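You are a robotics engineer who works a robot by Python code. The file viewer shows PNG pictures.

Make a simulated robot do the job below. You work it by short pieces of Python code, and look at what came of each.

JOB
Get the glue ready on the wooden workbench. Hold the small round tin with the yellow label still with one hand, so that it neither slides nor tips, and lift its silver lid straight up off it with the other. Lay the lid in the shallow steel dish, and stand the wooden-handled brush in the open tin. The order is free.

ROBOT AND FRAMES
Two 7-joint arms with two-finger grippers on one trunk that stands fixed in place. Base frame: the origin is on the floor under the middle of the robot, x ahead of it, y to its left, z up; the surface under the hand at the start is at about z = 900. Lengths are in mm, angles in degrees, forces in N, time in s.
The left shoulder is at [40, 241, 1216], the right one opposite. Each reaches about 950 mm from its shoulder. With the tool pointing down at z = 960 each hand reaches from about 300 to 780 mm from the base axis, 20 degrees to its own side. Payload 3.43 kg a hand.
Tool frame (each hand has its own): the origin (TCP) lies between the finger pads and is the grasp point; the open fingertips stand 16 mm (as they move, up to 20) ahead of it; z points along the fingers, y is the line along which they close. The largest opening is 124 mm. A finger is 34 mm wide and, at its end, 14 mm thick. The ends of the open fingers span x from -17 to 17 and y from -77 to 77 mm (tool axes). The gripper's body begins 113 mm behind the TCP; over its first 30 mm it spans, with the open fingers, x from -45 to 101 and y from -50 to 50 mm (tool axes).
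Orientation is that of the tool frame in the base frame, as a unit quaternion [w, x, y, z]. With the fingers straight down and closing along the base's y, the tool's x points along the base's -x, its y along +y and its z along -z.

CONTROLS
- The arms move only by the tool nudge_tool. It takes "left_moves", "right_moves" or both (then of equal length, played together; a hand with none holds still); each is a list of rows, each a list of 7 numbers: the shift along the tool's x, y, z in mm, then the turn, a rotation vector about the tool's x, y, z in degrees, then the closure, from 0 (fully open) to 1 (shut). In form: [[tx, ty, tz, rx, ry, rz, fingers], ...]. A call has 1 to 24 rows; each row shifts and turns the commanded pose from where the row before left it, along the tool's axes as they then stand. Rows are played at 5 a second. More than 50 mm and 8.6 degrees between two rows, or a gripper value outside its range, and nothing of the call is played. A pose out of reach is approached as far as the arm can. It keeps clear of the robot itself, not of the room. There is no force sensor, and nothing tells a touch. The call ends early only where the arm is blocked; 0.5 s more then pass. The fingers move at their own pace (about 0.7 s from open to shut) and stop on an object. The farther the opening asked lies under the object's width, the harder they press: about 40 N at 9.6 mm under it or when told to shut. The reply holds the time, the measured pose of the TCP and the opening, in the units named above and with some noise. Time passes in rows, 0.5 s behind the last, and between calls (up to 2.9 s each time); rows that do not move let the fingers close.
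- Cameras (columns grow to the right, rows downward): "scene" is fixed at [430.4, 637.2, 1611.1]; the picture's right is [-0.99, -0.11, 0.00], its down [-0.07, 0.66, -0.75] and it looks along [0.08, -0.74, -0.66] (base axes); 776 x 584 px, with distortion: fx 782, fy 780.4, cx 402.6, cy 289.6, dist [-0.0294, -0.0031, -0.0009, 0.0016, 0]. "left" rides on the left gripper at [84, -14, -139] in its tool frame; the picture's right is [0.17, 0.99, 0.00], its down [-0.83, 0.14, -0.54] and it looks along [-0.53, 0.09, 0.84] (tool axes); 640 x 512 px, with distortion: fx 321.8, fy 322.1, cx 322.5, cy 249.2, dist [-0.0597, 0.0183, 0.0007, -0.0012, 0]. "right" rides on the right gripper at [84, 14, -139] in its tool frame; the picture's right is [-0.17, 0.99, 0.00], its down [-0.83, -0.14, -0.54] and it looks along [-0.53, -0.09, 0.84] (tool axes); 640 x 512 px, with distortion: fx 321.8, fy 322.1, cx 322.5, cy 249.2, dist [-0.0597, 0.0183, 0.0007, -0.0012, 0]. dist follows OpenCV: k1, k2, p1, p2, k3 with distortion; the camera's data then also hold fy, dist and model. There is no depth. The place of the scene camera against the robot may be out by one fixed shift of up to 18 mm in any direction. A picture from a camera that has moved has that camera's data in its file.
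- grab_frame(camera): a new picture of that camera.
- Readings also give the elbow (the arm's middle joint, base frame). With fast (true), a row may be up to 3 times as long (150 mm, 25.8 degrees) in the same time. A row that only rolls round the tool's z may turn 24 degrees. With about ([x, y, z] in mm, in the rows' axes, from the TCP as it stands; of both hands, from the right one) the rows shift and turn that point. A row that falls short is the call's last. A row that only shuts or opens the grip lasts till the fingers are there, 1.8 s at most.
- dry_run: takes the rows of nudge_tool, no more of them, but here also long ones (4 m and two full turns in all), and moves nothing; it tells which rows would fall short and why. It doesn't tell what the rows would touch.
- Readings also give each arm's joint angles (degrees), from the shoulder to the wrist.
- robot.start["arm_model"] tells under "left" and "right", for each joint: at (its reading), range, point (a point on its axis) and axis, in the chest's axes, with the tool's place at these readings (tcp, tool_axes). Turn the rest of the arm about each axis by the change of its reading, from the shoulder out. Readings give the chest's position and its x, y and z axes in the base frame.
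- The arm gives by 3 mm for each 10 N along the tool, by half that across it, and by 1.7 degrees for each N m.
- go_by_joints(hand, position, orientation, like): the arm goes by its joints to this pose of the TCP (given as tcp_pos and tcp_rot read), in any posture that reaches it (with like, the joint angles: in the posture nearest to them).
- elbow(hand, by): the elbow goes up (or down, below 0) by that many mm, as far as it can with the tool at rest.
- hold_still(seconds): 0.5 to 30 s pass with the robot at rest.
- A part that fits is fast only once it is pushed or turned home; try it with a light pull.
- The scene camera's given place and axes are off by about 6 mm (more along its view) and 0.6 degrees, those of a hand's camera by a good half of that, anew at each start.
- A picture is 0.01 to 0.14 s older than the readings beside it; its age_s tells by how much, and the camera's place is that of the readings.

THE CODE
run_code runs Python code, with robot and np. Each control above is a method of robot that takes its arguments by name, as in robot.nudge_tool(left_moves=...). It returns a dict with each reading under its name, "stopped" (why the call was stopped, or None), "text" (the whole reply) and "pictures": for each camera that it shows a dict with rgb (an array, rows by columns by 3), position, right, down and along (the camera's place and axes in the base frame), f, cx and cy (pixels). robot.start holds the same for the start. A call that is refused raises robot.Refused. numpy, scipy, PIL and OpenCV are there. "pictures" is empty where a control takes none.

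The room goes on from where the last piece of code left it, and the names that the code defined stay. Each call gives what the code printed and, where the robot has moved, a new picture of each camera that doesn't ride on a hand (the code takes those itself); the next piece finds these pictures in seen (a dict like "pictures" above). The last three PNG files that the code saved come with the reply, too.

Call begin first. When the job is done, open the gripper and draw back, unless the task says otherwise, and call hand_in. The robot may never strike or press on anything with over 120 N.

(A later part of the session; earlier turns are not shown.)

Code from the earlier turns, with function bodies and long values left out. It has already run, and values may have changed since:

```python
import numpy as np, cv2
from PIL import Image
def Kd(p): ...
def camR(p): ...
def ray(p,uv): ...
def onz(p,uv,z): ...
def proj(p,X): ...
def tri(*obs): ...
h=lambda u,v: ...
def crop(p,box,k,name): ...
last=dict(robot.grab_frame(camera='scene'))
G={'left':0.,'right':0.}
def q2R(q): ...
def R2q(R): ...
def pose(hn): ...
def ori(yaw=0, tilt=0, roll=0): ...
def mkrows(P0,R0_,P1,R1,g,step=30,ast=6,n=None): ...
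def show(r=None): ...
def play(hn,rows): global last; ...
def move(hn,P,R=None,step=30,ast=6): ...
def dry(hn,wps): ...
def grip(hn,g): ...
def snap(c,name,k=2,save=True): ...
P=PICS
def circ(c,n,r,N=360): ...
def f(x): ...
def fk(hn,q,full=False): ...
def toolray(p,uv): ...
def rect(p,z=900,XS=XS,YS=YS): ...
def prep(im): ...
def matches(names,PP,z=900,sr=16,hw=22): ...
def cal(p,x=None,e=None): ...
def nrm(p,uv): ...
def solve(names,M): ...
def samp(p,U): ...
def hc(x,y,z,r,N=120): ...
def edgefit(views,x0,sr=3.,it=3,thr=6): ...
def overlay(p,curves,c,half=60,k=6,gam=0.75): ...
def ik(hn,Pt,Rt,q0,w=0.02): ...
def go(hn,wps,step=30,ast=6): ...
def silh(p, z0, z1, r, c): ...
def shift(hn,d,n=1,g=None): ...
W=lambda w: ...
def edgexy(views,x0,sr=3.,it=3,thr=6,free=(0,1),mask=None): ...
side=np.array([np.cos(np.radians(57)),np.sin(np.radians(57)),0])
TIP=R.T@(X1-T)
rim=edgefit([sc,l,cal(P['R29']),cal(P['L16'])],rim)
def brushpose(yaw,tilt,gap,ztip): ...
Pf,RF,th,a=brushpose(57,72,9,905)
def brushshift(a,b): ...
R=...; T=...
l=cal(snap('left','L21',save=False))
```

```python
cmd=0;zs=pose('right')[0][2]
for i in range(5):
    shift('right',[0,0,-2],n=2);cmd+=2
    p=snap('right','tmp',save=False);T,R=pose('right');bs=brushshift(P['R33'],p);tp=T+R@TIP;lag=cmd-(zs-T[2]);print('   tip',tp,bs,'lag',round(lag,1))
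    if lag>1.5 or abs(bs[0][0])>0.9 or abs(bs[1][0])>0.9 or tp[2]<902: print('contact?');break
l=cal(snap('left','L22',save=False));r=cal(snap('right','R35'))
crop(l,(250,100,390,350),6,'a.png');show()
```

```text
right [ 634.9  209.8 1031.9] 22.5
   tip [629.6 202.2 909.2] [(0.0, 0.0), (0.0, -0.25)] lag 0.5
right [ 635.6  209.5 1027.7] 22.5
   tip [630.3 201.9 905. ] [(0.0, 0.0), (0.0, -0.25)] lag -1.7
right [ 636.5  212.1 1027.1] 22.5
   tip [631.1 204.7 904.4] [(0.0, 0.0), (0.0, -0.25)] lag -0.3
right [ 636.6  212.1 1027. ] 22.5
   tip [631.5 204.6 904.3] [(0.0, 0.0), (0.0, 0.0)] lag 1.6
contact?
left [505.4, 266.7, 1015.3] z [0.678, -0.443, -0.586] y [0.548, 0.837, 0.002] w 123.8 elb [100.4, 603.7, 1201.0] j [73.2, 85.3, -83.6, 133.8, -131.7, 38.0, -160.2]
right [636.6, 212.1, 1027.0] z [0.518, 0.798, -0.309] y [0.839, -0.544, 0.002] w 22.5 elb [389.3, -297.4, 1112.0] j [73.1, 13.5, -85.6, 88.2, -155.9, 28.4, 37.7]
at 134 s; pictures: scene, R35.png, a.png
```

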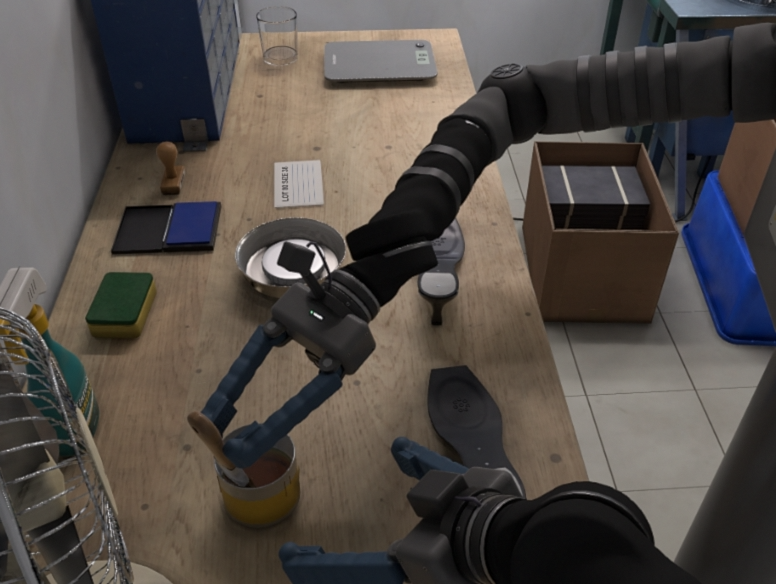

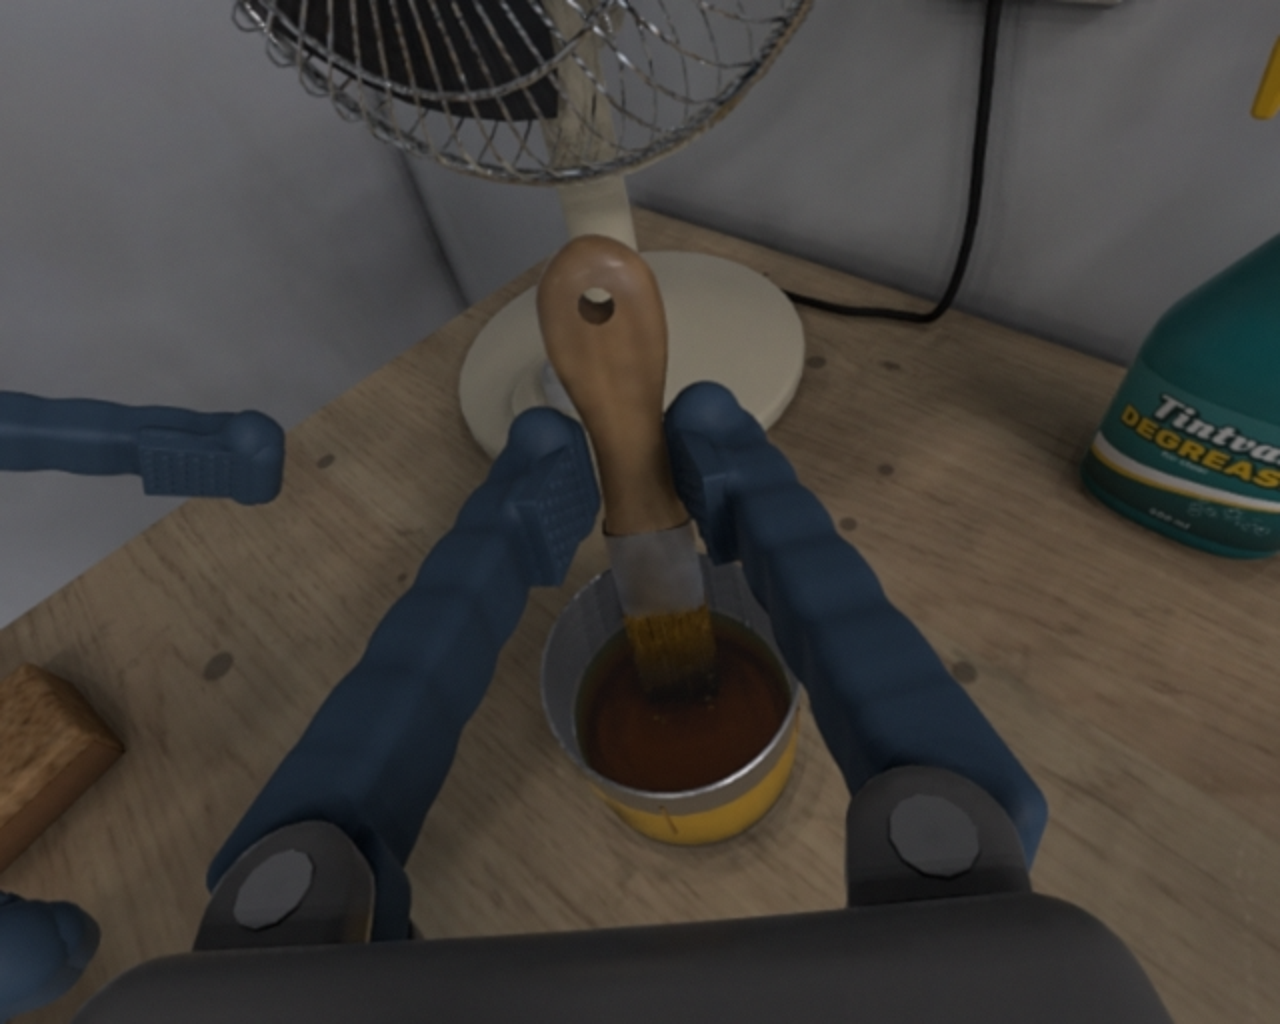

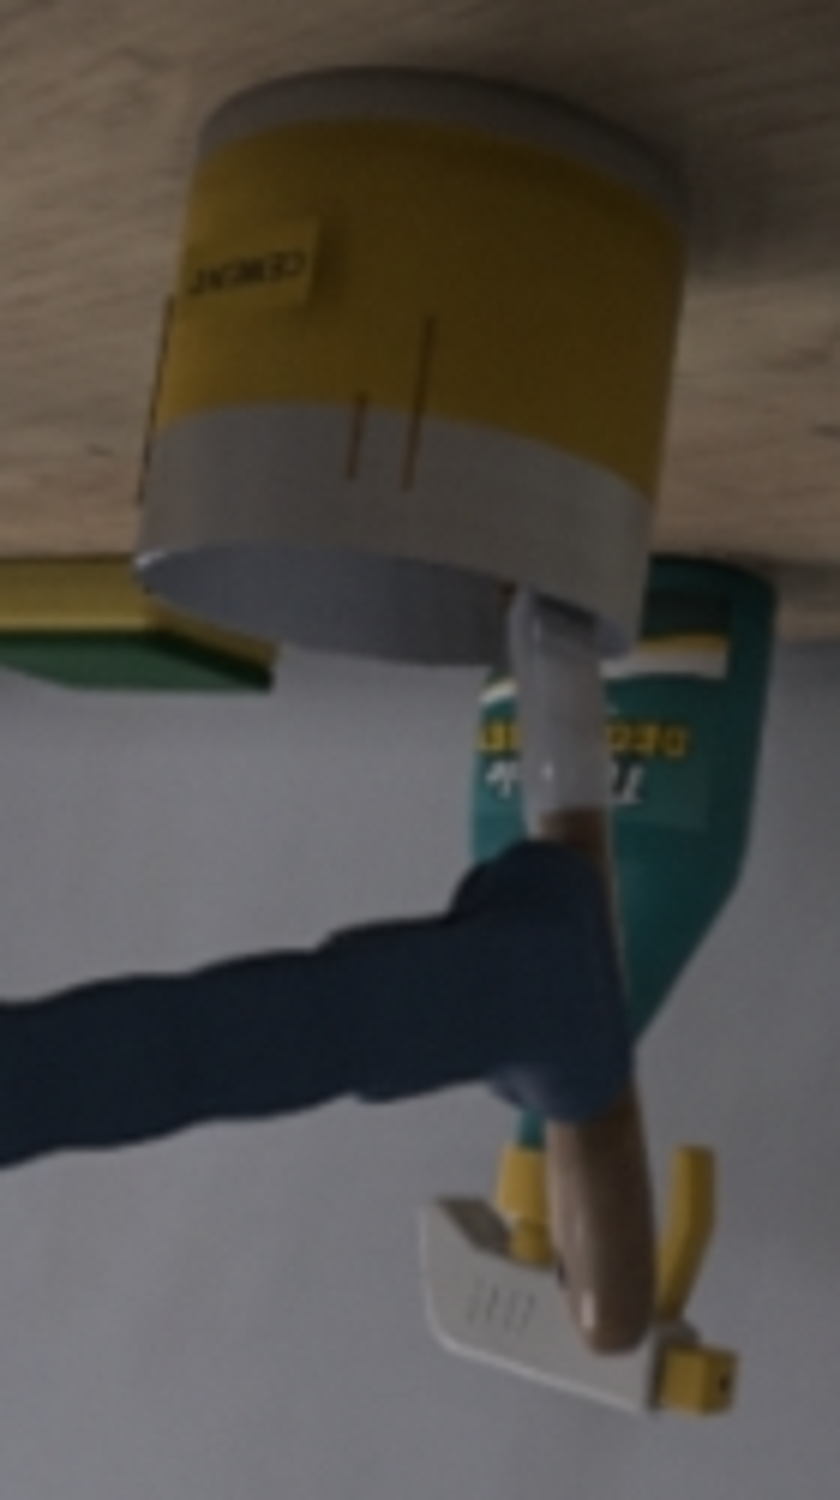

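```python
shift('right',[0,0,1.5],n=2)
for w in(21,26,34): grip('right',W(w))
last.update(robot.hold_still(seconds=1))
l=cal(snap('left','L23',save=False));r=cal(snap('right','R36'))
crop(l,(250,100,390,350),6,'a.png');show()
```

```text
right [ 635.2  208.6 1027.5] 22.5
right w 35.7
right w 26.2
right w 34.4
left [505.5, 266.8, 1015.2] z [0.678, -0.443, -0.586] y [0.548, 0.837, 0.002] w 123.8 elb [100.4, 603.7, 1201.0] j [73.2, 85.3, -83.6, 133.8, -131.7, 38.0, -160.2]
right [634.1, 208.5, 1025.5] z [0.52, 0.797, -0.307] y [0.838, -0.546, 0.002] w 34.4 elb [389.1, -299.0, 1110.0] j [72.8, 13.7, -85.4, 88.5, -156.3, 28.5, 37.7]
at 138 s; pictures: scene, R36.png, a.png
```

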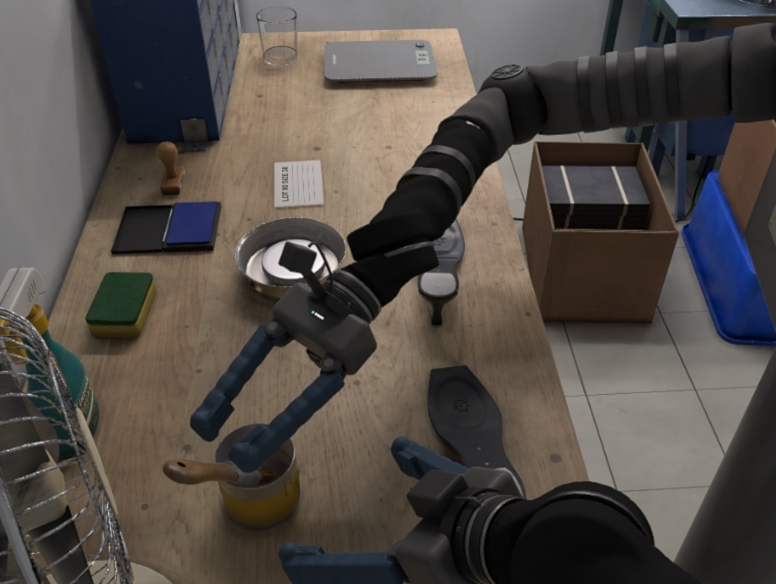

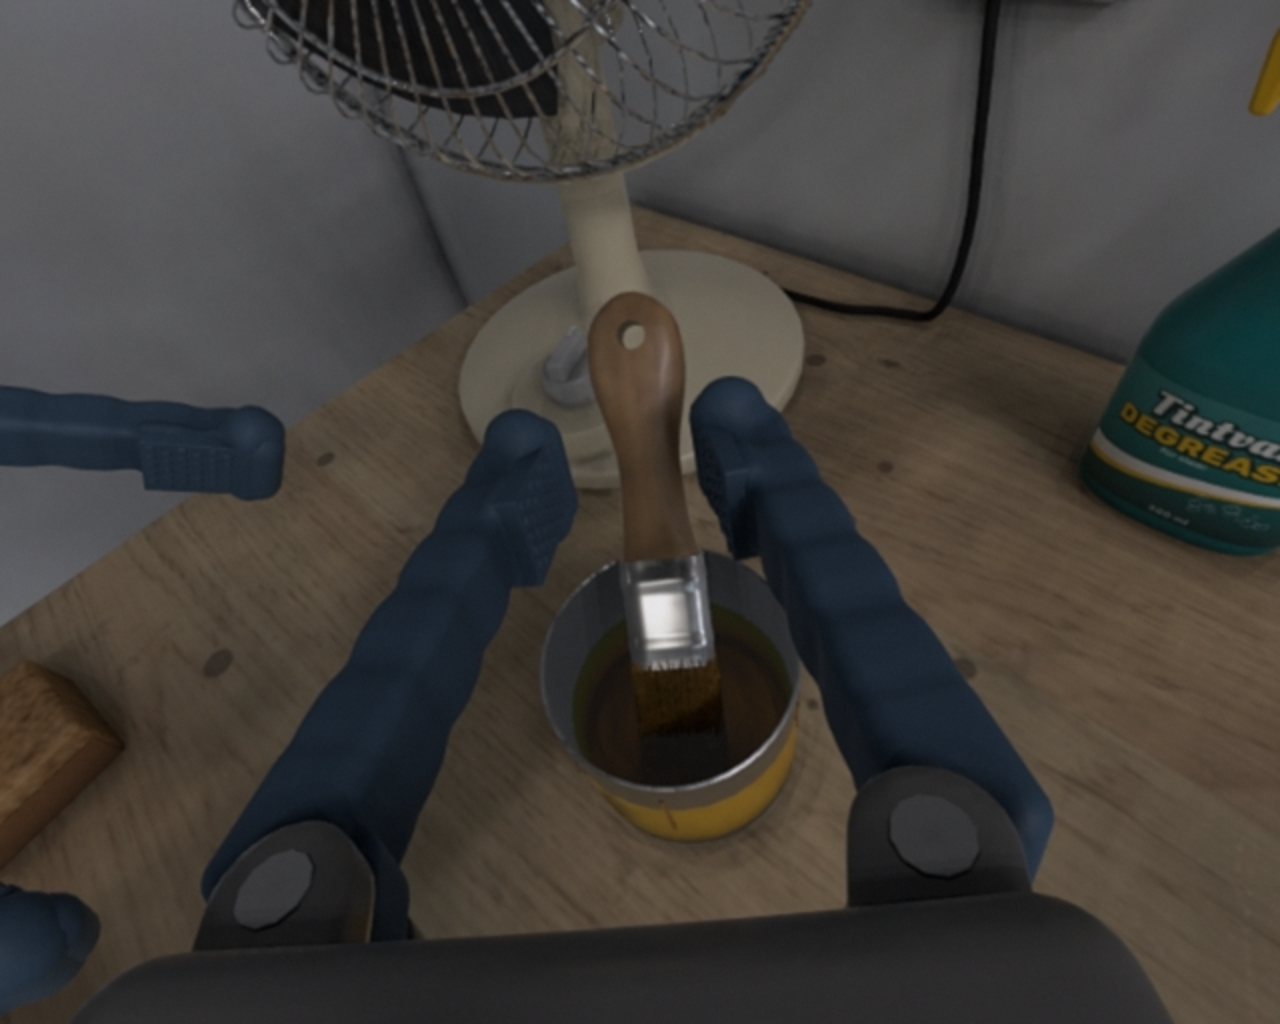

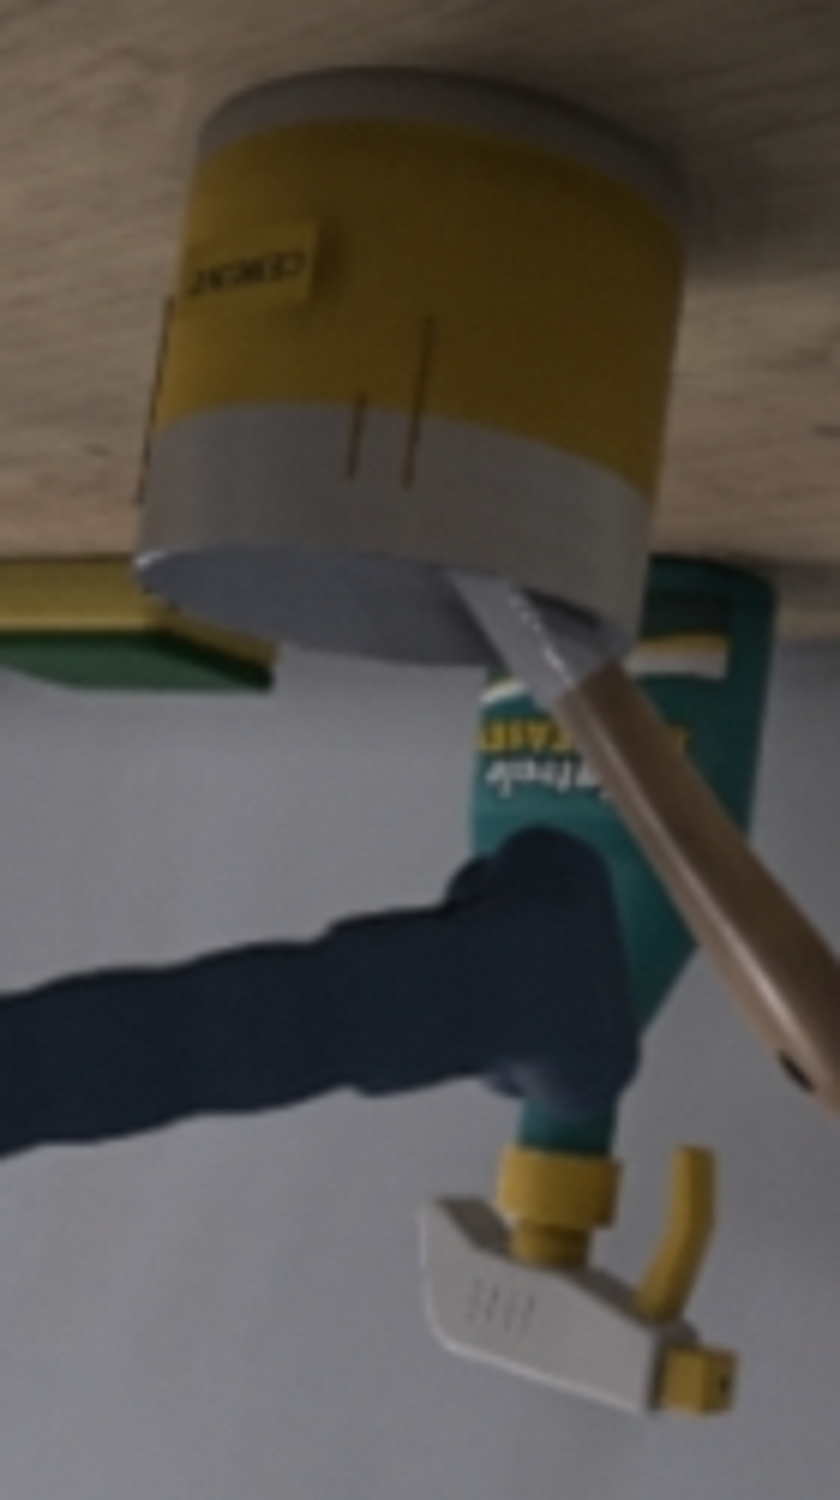

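```python
T,R=pose('right')
go('right',[(T-45*R[:,2]+[0,0,8],R)],step=10)
G['right']=0
go('right',[(T-80*R[:,2]+[0,0,40],ori(57,60,180))],step=12,ast=3)
snap('left','L24');snap('right','R37');snap('scene','S17')
last.update(robot.hold_still(seconds=10))
snap('left','L25',save=False);snap('right','R38',save=False);snap('scene','S18',save=False)
for a,b in(('L24','L25'),('S17','S18')):
    d=np.abs(cv2.GaussianBlur(P[a]['rgb'].astype(np.float32),(0,0),1)-cv2.GaussianBlur(P[b]['rgb'].astype(np.float32),(0,0),1)).max(2)
    print(a,d[100:330,260:420].max() if a[0]=='L' else d[420:530,150:310].max())
```

```text
right at [ 611.8  174.1 1048. ] err [1.1 1.5 0.7] ang err 0.2 w 34.4 j [73.2, 20.3, -83.8, 98.5, -157.2, 33.1, 37.5]
right at [ 592.5  144.2 1089.8] err [-0.  -0.5 -0.3] ang err 0.5 w 123.8 j [89.3, 23.2, -89.9, 103.5, -136.7, 43.1, 30.3]
L24 13.640671
S17 2.561657
at 151 s; pictures: scene, L24.png, R37.png, S17.png
```

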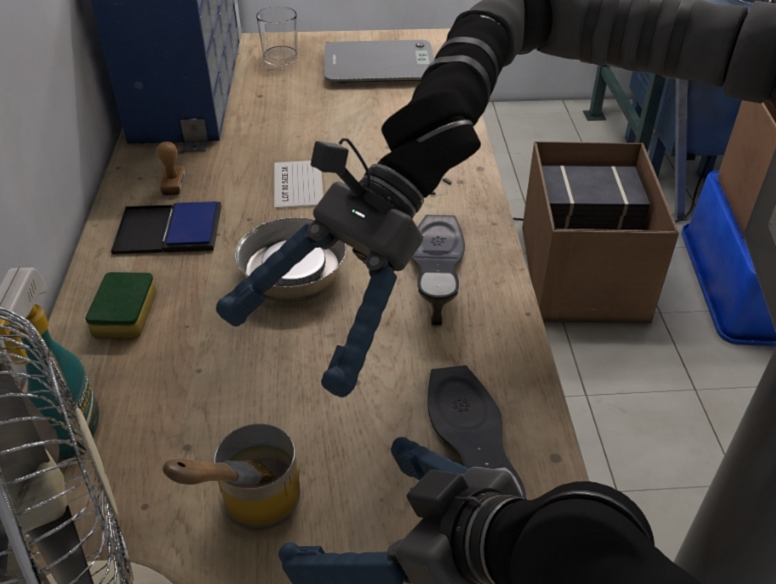

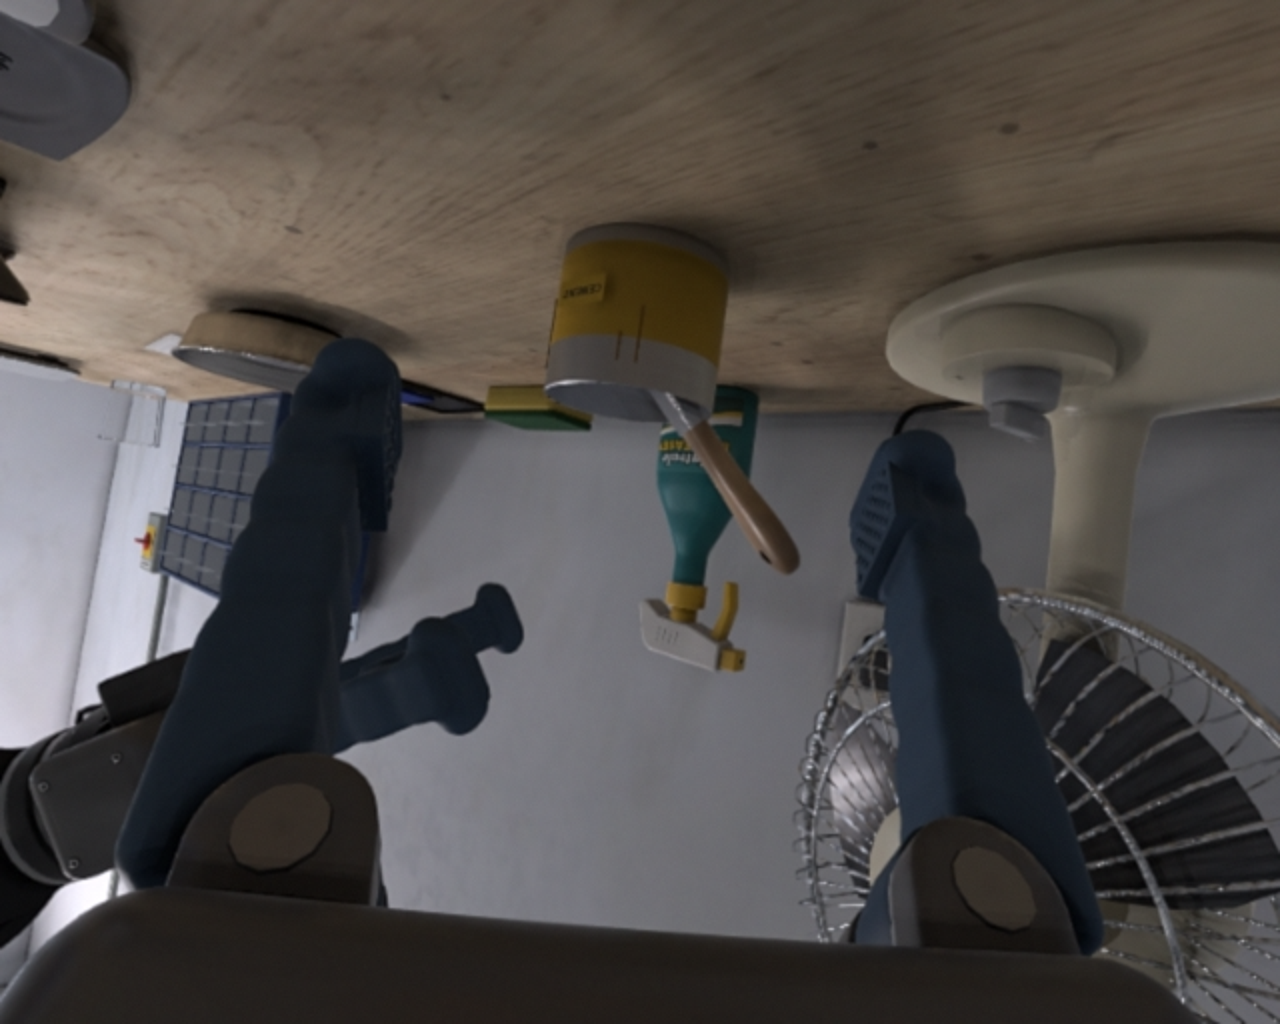

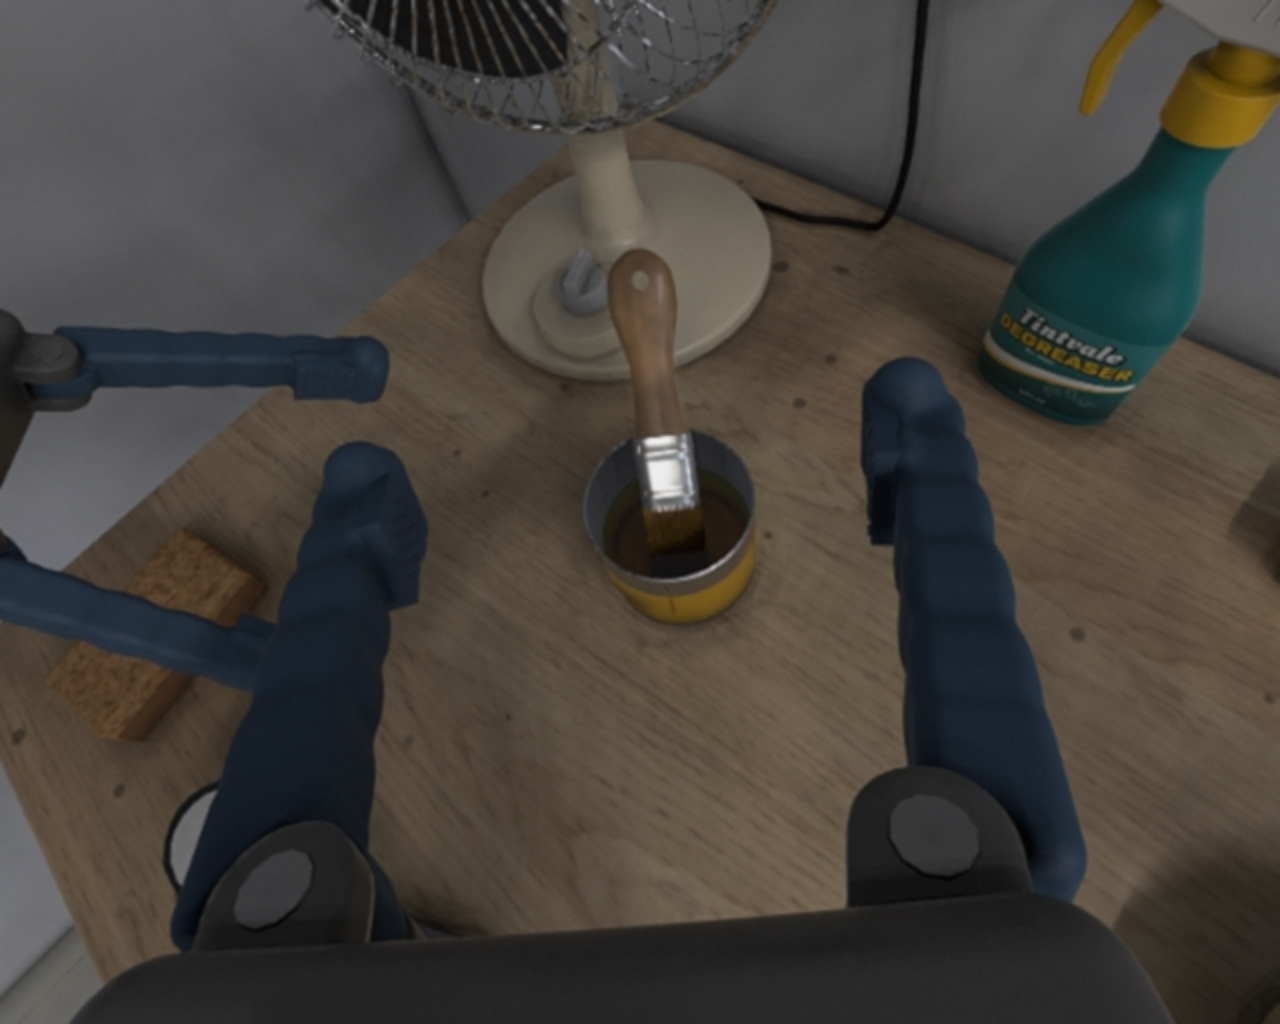

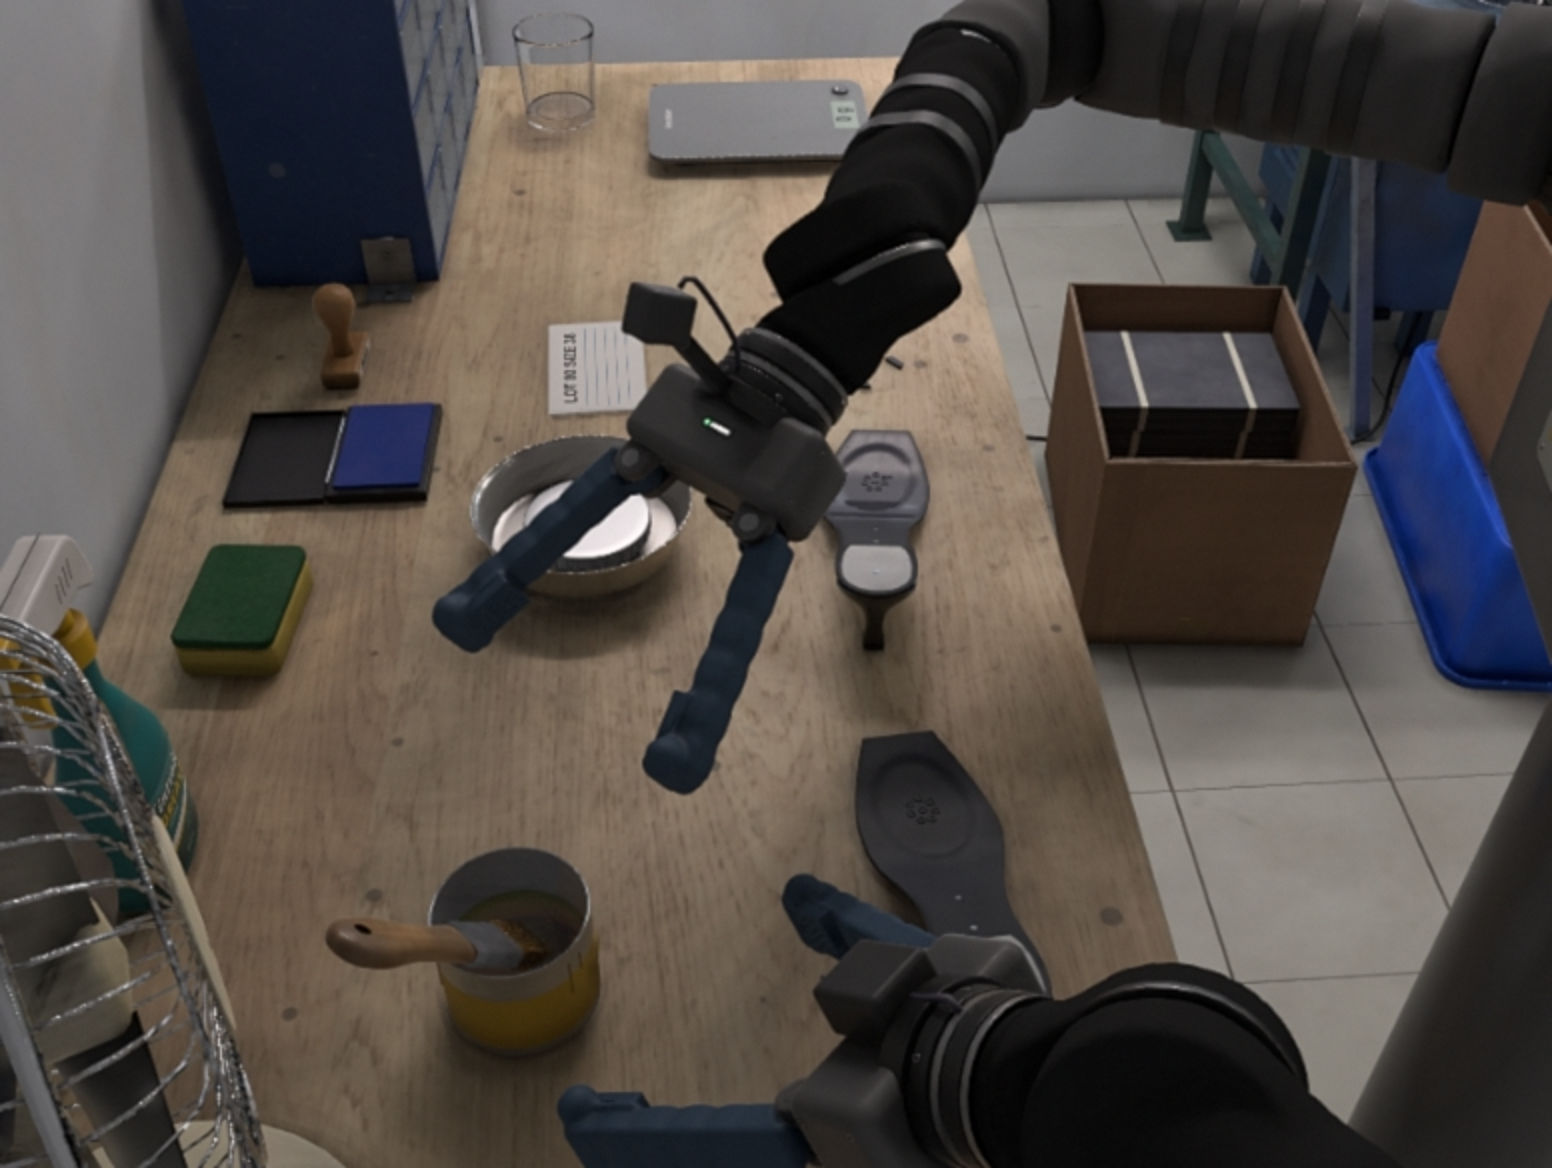

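```python
l,r,sc=cal(P['L24']),cal(P['R37']),cal(P['S17'])
E,e=tri((l,h(792,572)),(r,h(639,249)),(sc,h(328,936)));print('end',E,e)
F,e=tri((l,h(694,427)),(r,h(663,436)),(sc,h(463,944)));print('ferrule',F,e)
u=(E-F)/np.linalg.norm(E-F);print('lean',np.degrees(np.arccos(u[2])),'tip',E-178*u,'r',np.linalg.norm((E-178*u)[:2]-rim[:2]))
go('right',[([480,-60,1170],ori(35,35,180))],step=20,ast=4)
go('left',[([440,280,1150],ori(-25,40))],step=15,ast=3)
snap('scene','S19');snap('left','L26')
d=np.abs(cv2.GaussianBlur(P['S19']['rgb'].astype(np.float32),(0,0),1)-cv2.GaussianBlur(P['S0']['rgb'].astype(np.float32),(0,0),1)).max(2)
Image.fromarray(np.clip(d*4,0,255).astype(np.uint8)).save('a.png');show()
```

```text
end [ 678.3  265.5 1038.4] [1.9 1.4 0.9]
ferrule [642.2 218.8 975.3] [2.6 2.5 3.1]
lean 43.0805815610318 tip [603.8 169.4 908.4] r 30.477407482951005
right at [ 480.9  -59.8 1170.7] err [0.9 0.2 0.7] ang err 0.3 w 123.8 j [116.3, 42.7, -90.8, 126.0, -115.8, 83.0, 29.1]
left at [ 440.5  281.3 1150.7] err [0.5 1.3 0.7] ang err 0.3 w 123.8 j [92.2, 83.5, -65.9, 139.3, -116.8, 86.7, -171.3]
left [440.5, 281.3, 1150.7] z [0.587, -0.268, -0.764] y [0.421, 0.907, 0.004] w 123.8 elb [108.4, 602.1, 1231.6] j [92.2, 83.5, -65.9, 139.3, -116.8, 86.7, -171.3]
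right [481.0, -59.5, 1170.7] z [0.474, 0.324, -0.819] y [0.574, -0.819, 0.008] w 123.8 elb [298.6, -465.1, 1345.8] j [116.3, 42.6, -90.8, 126.0, -115.8, 83.1, 29.0]
at 157 s; pictures: scene, S19.png, L26.png, a.png
```

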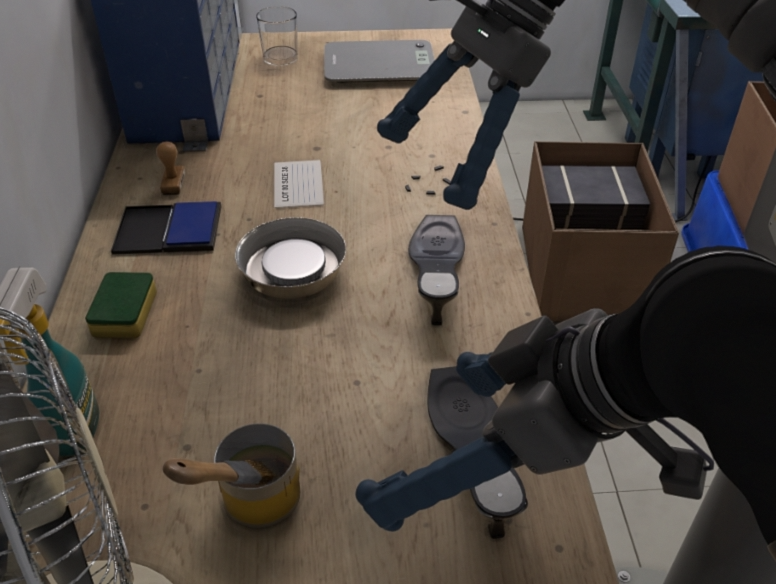

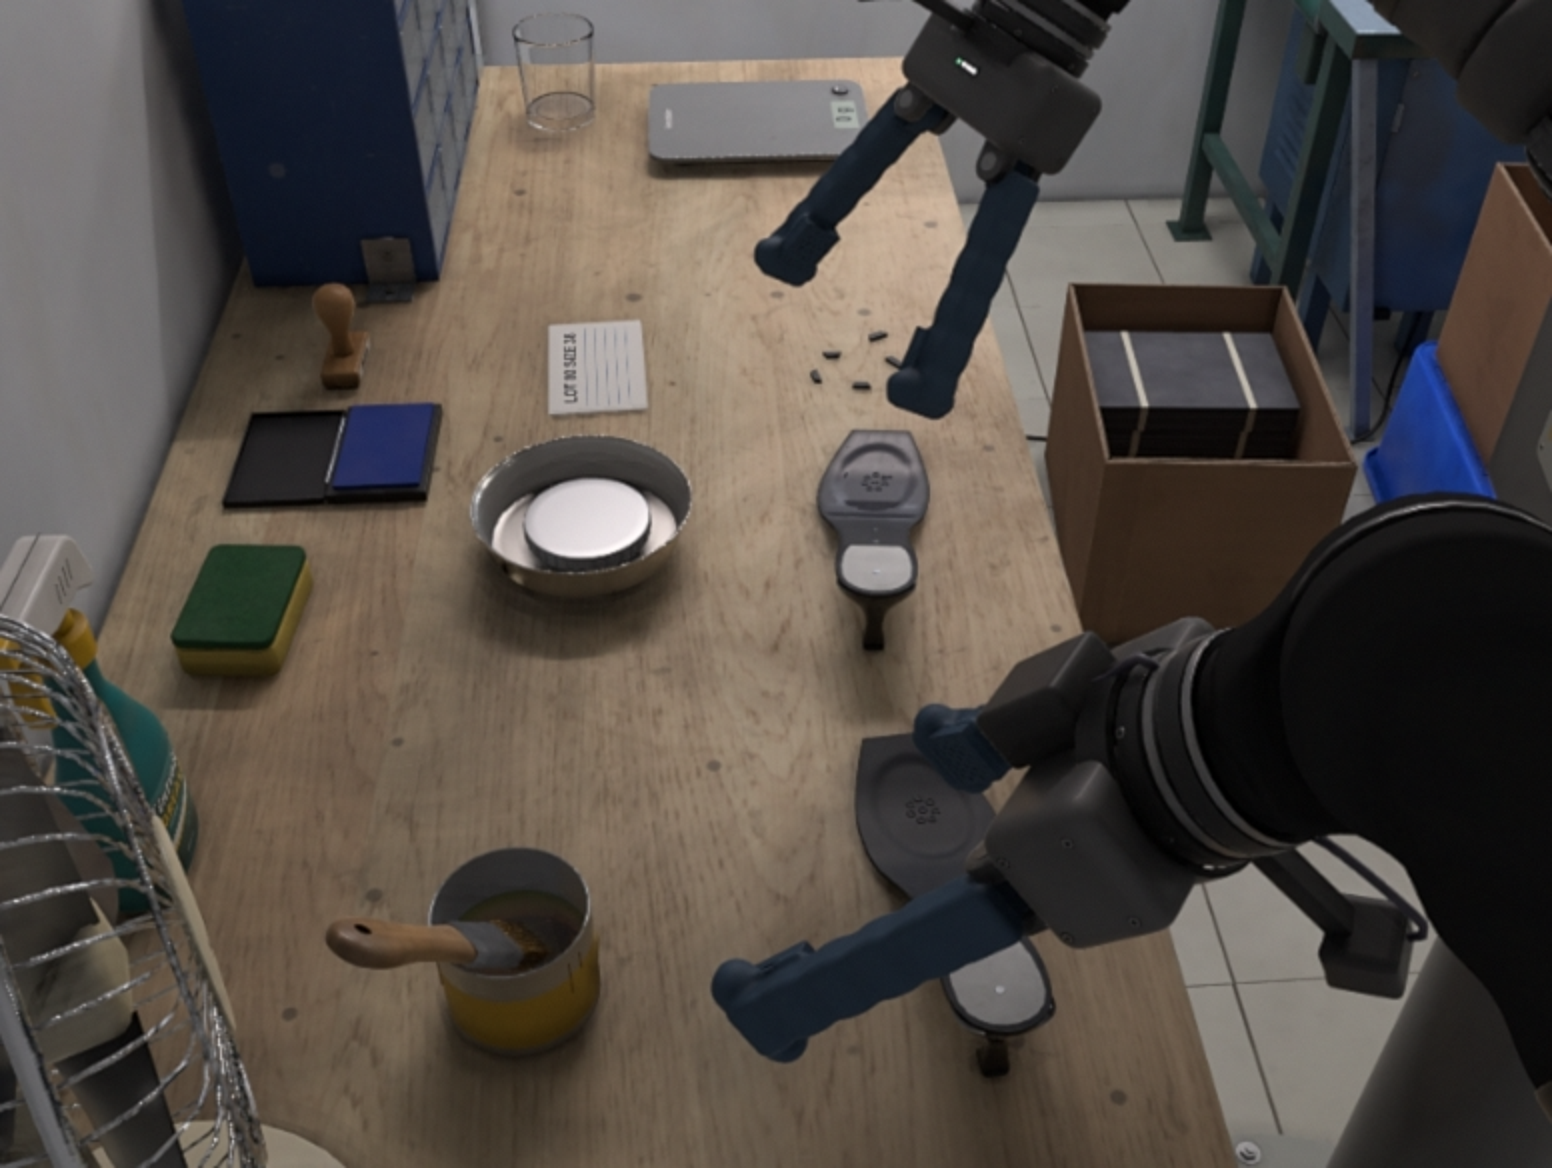

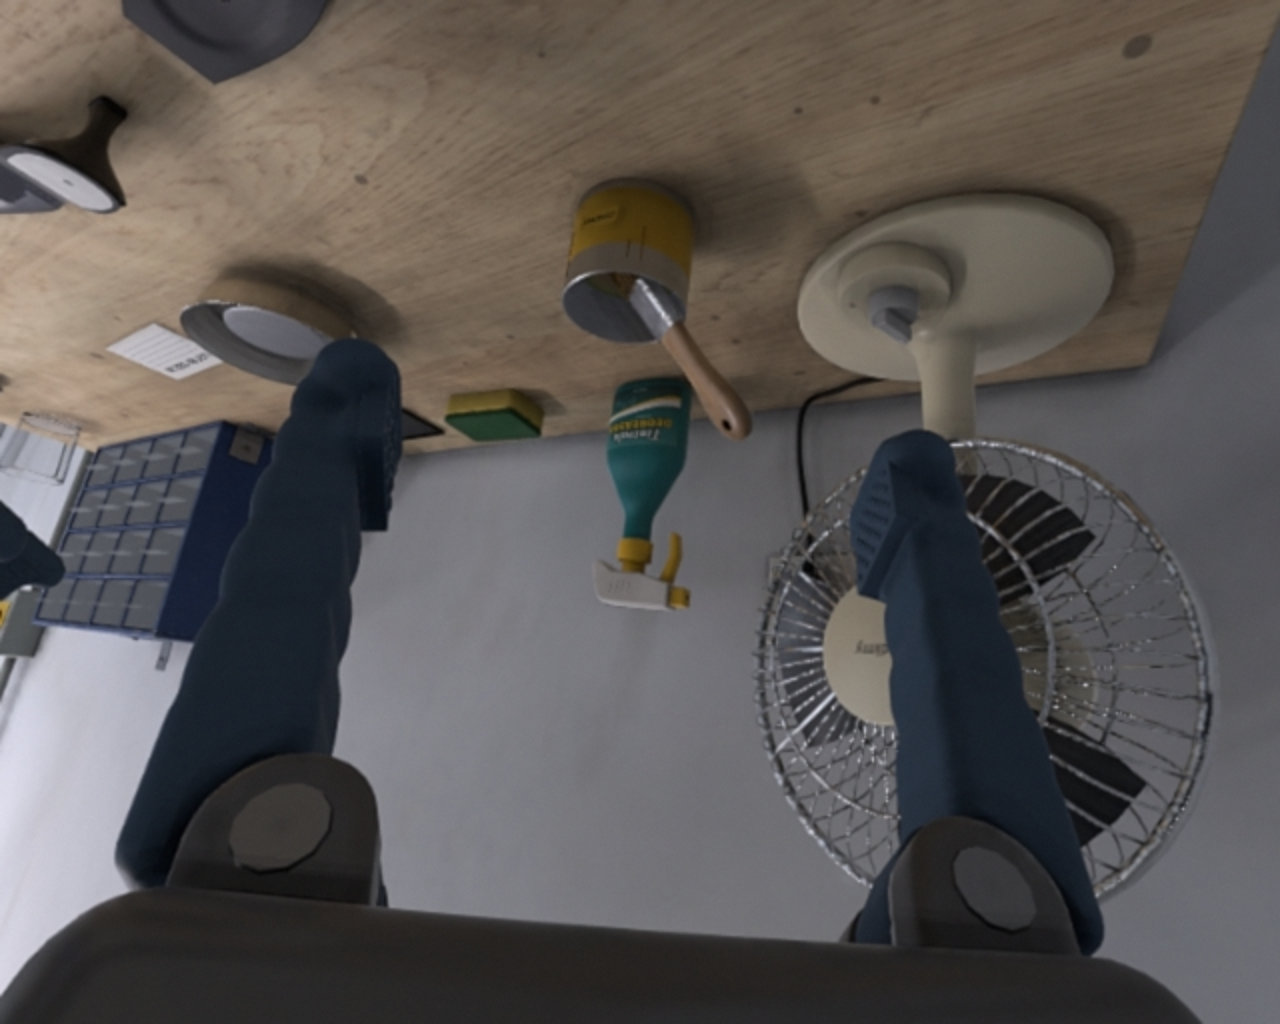

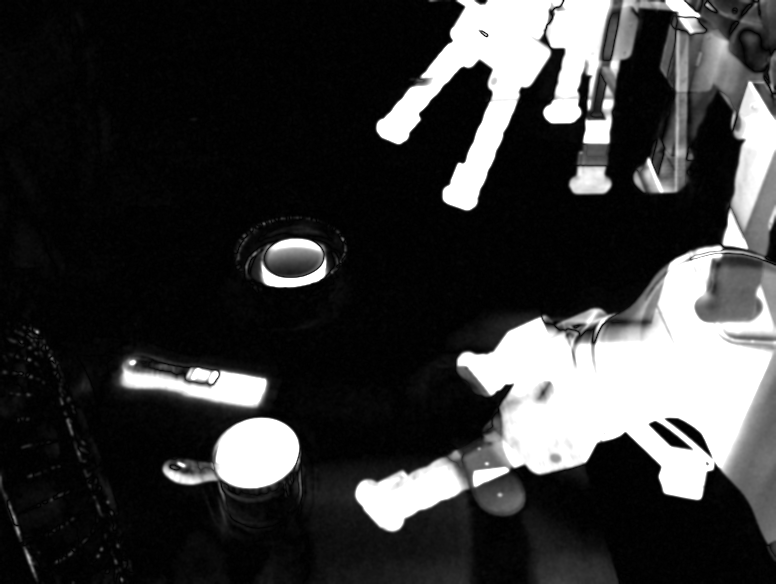

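Request:
hand_in()

```text
Handed in.
```

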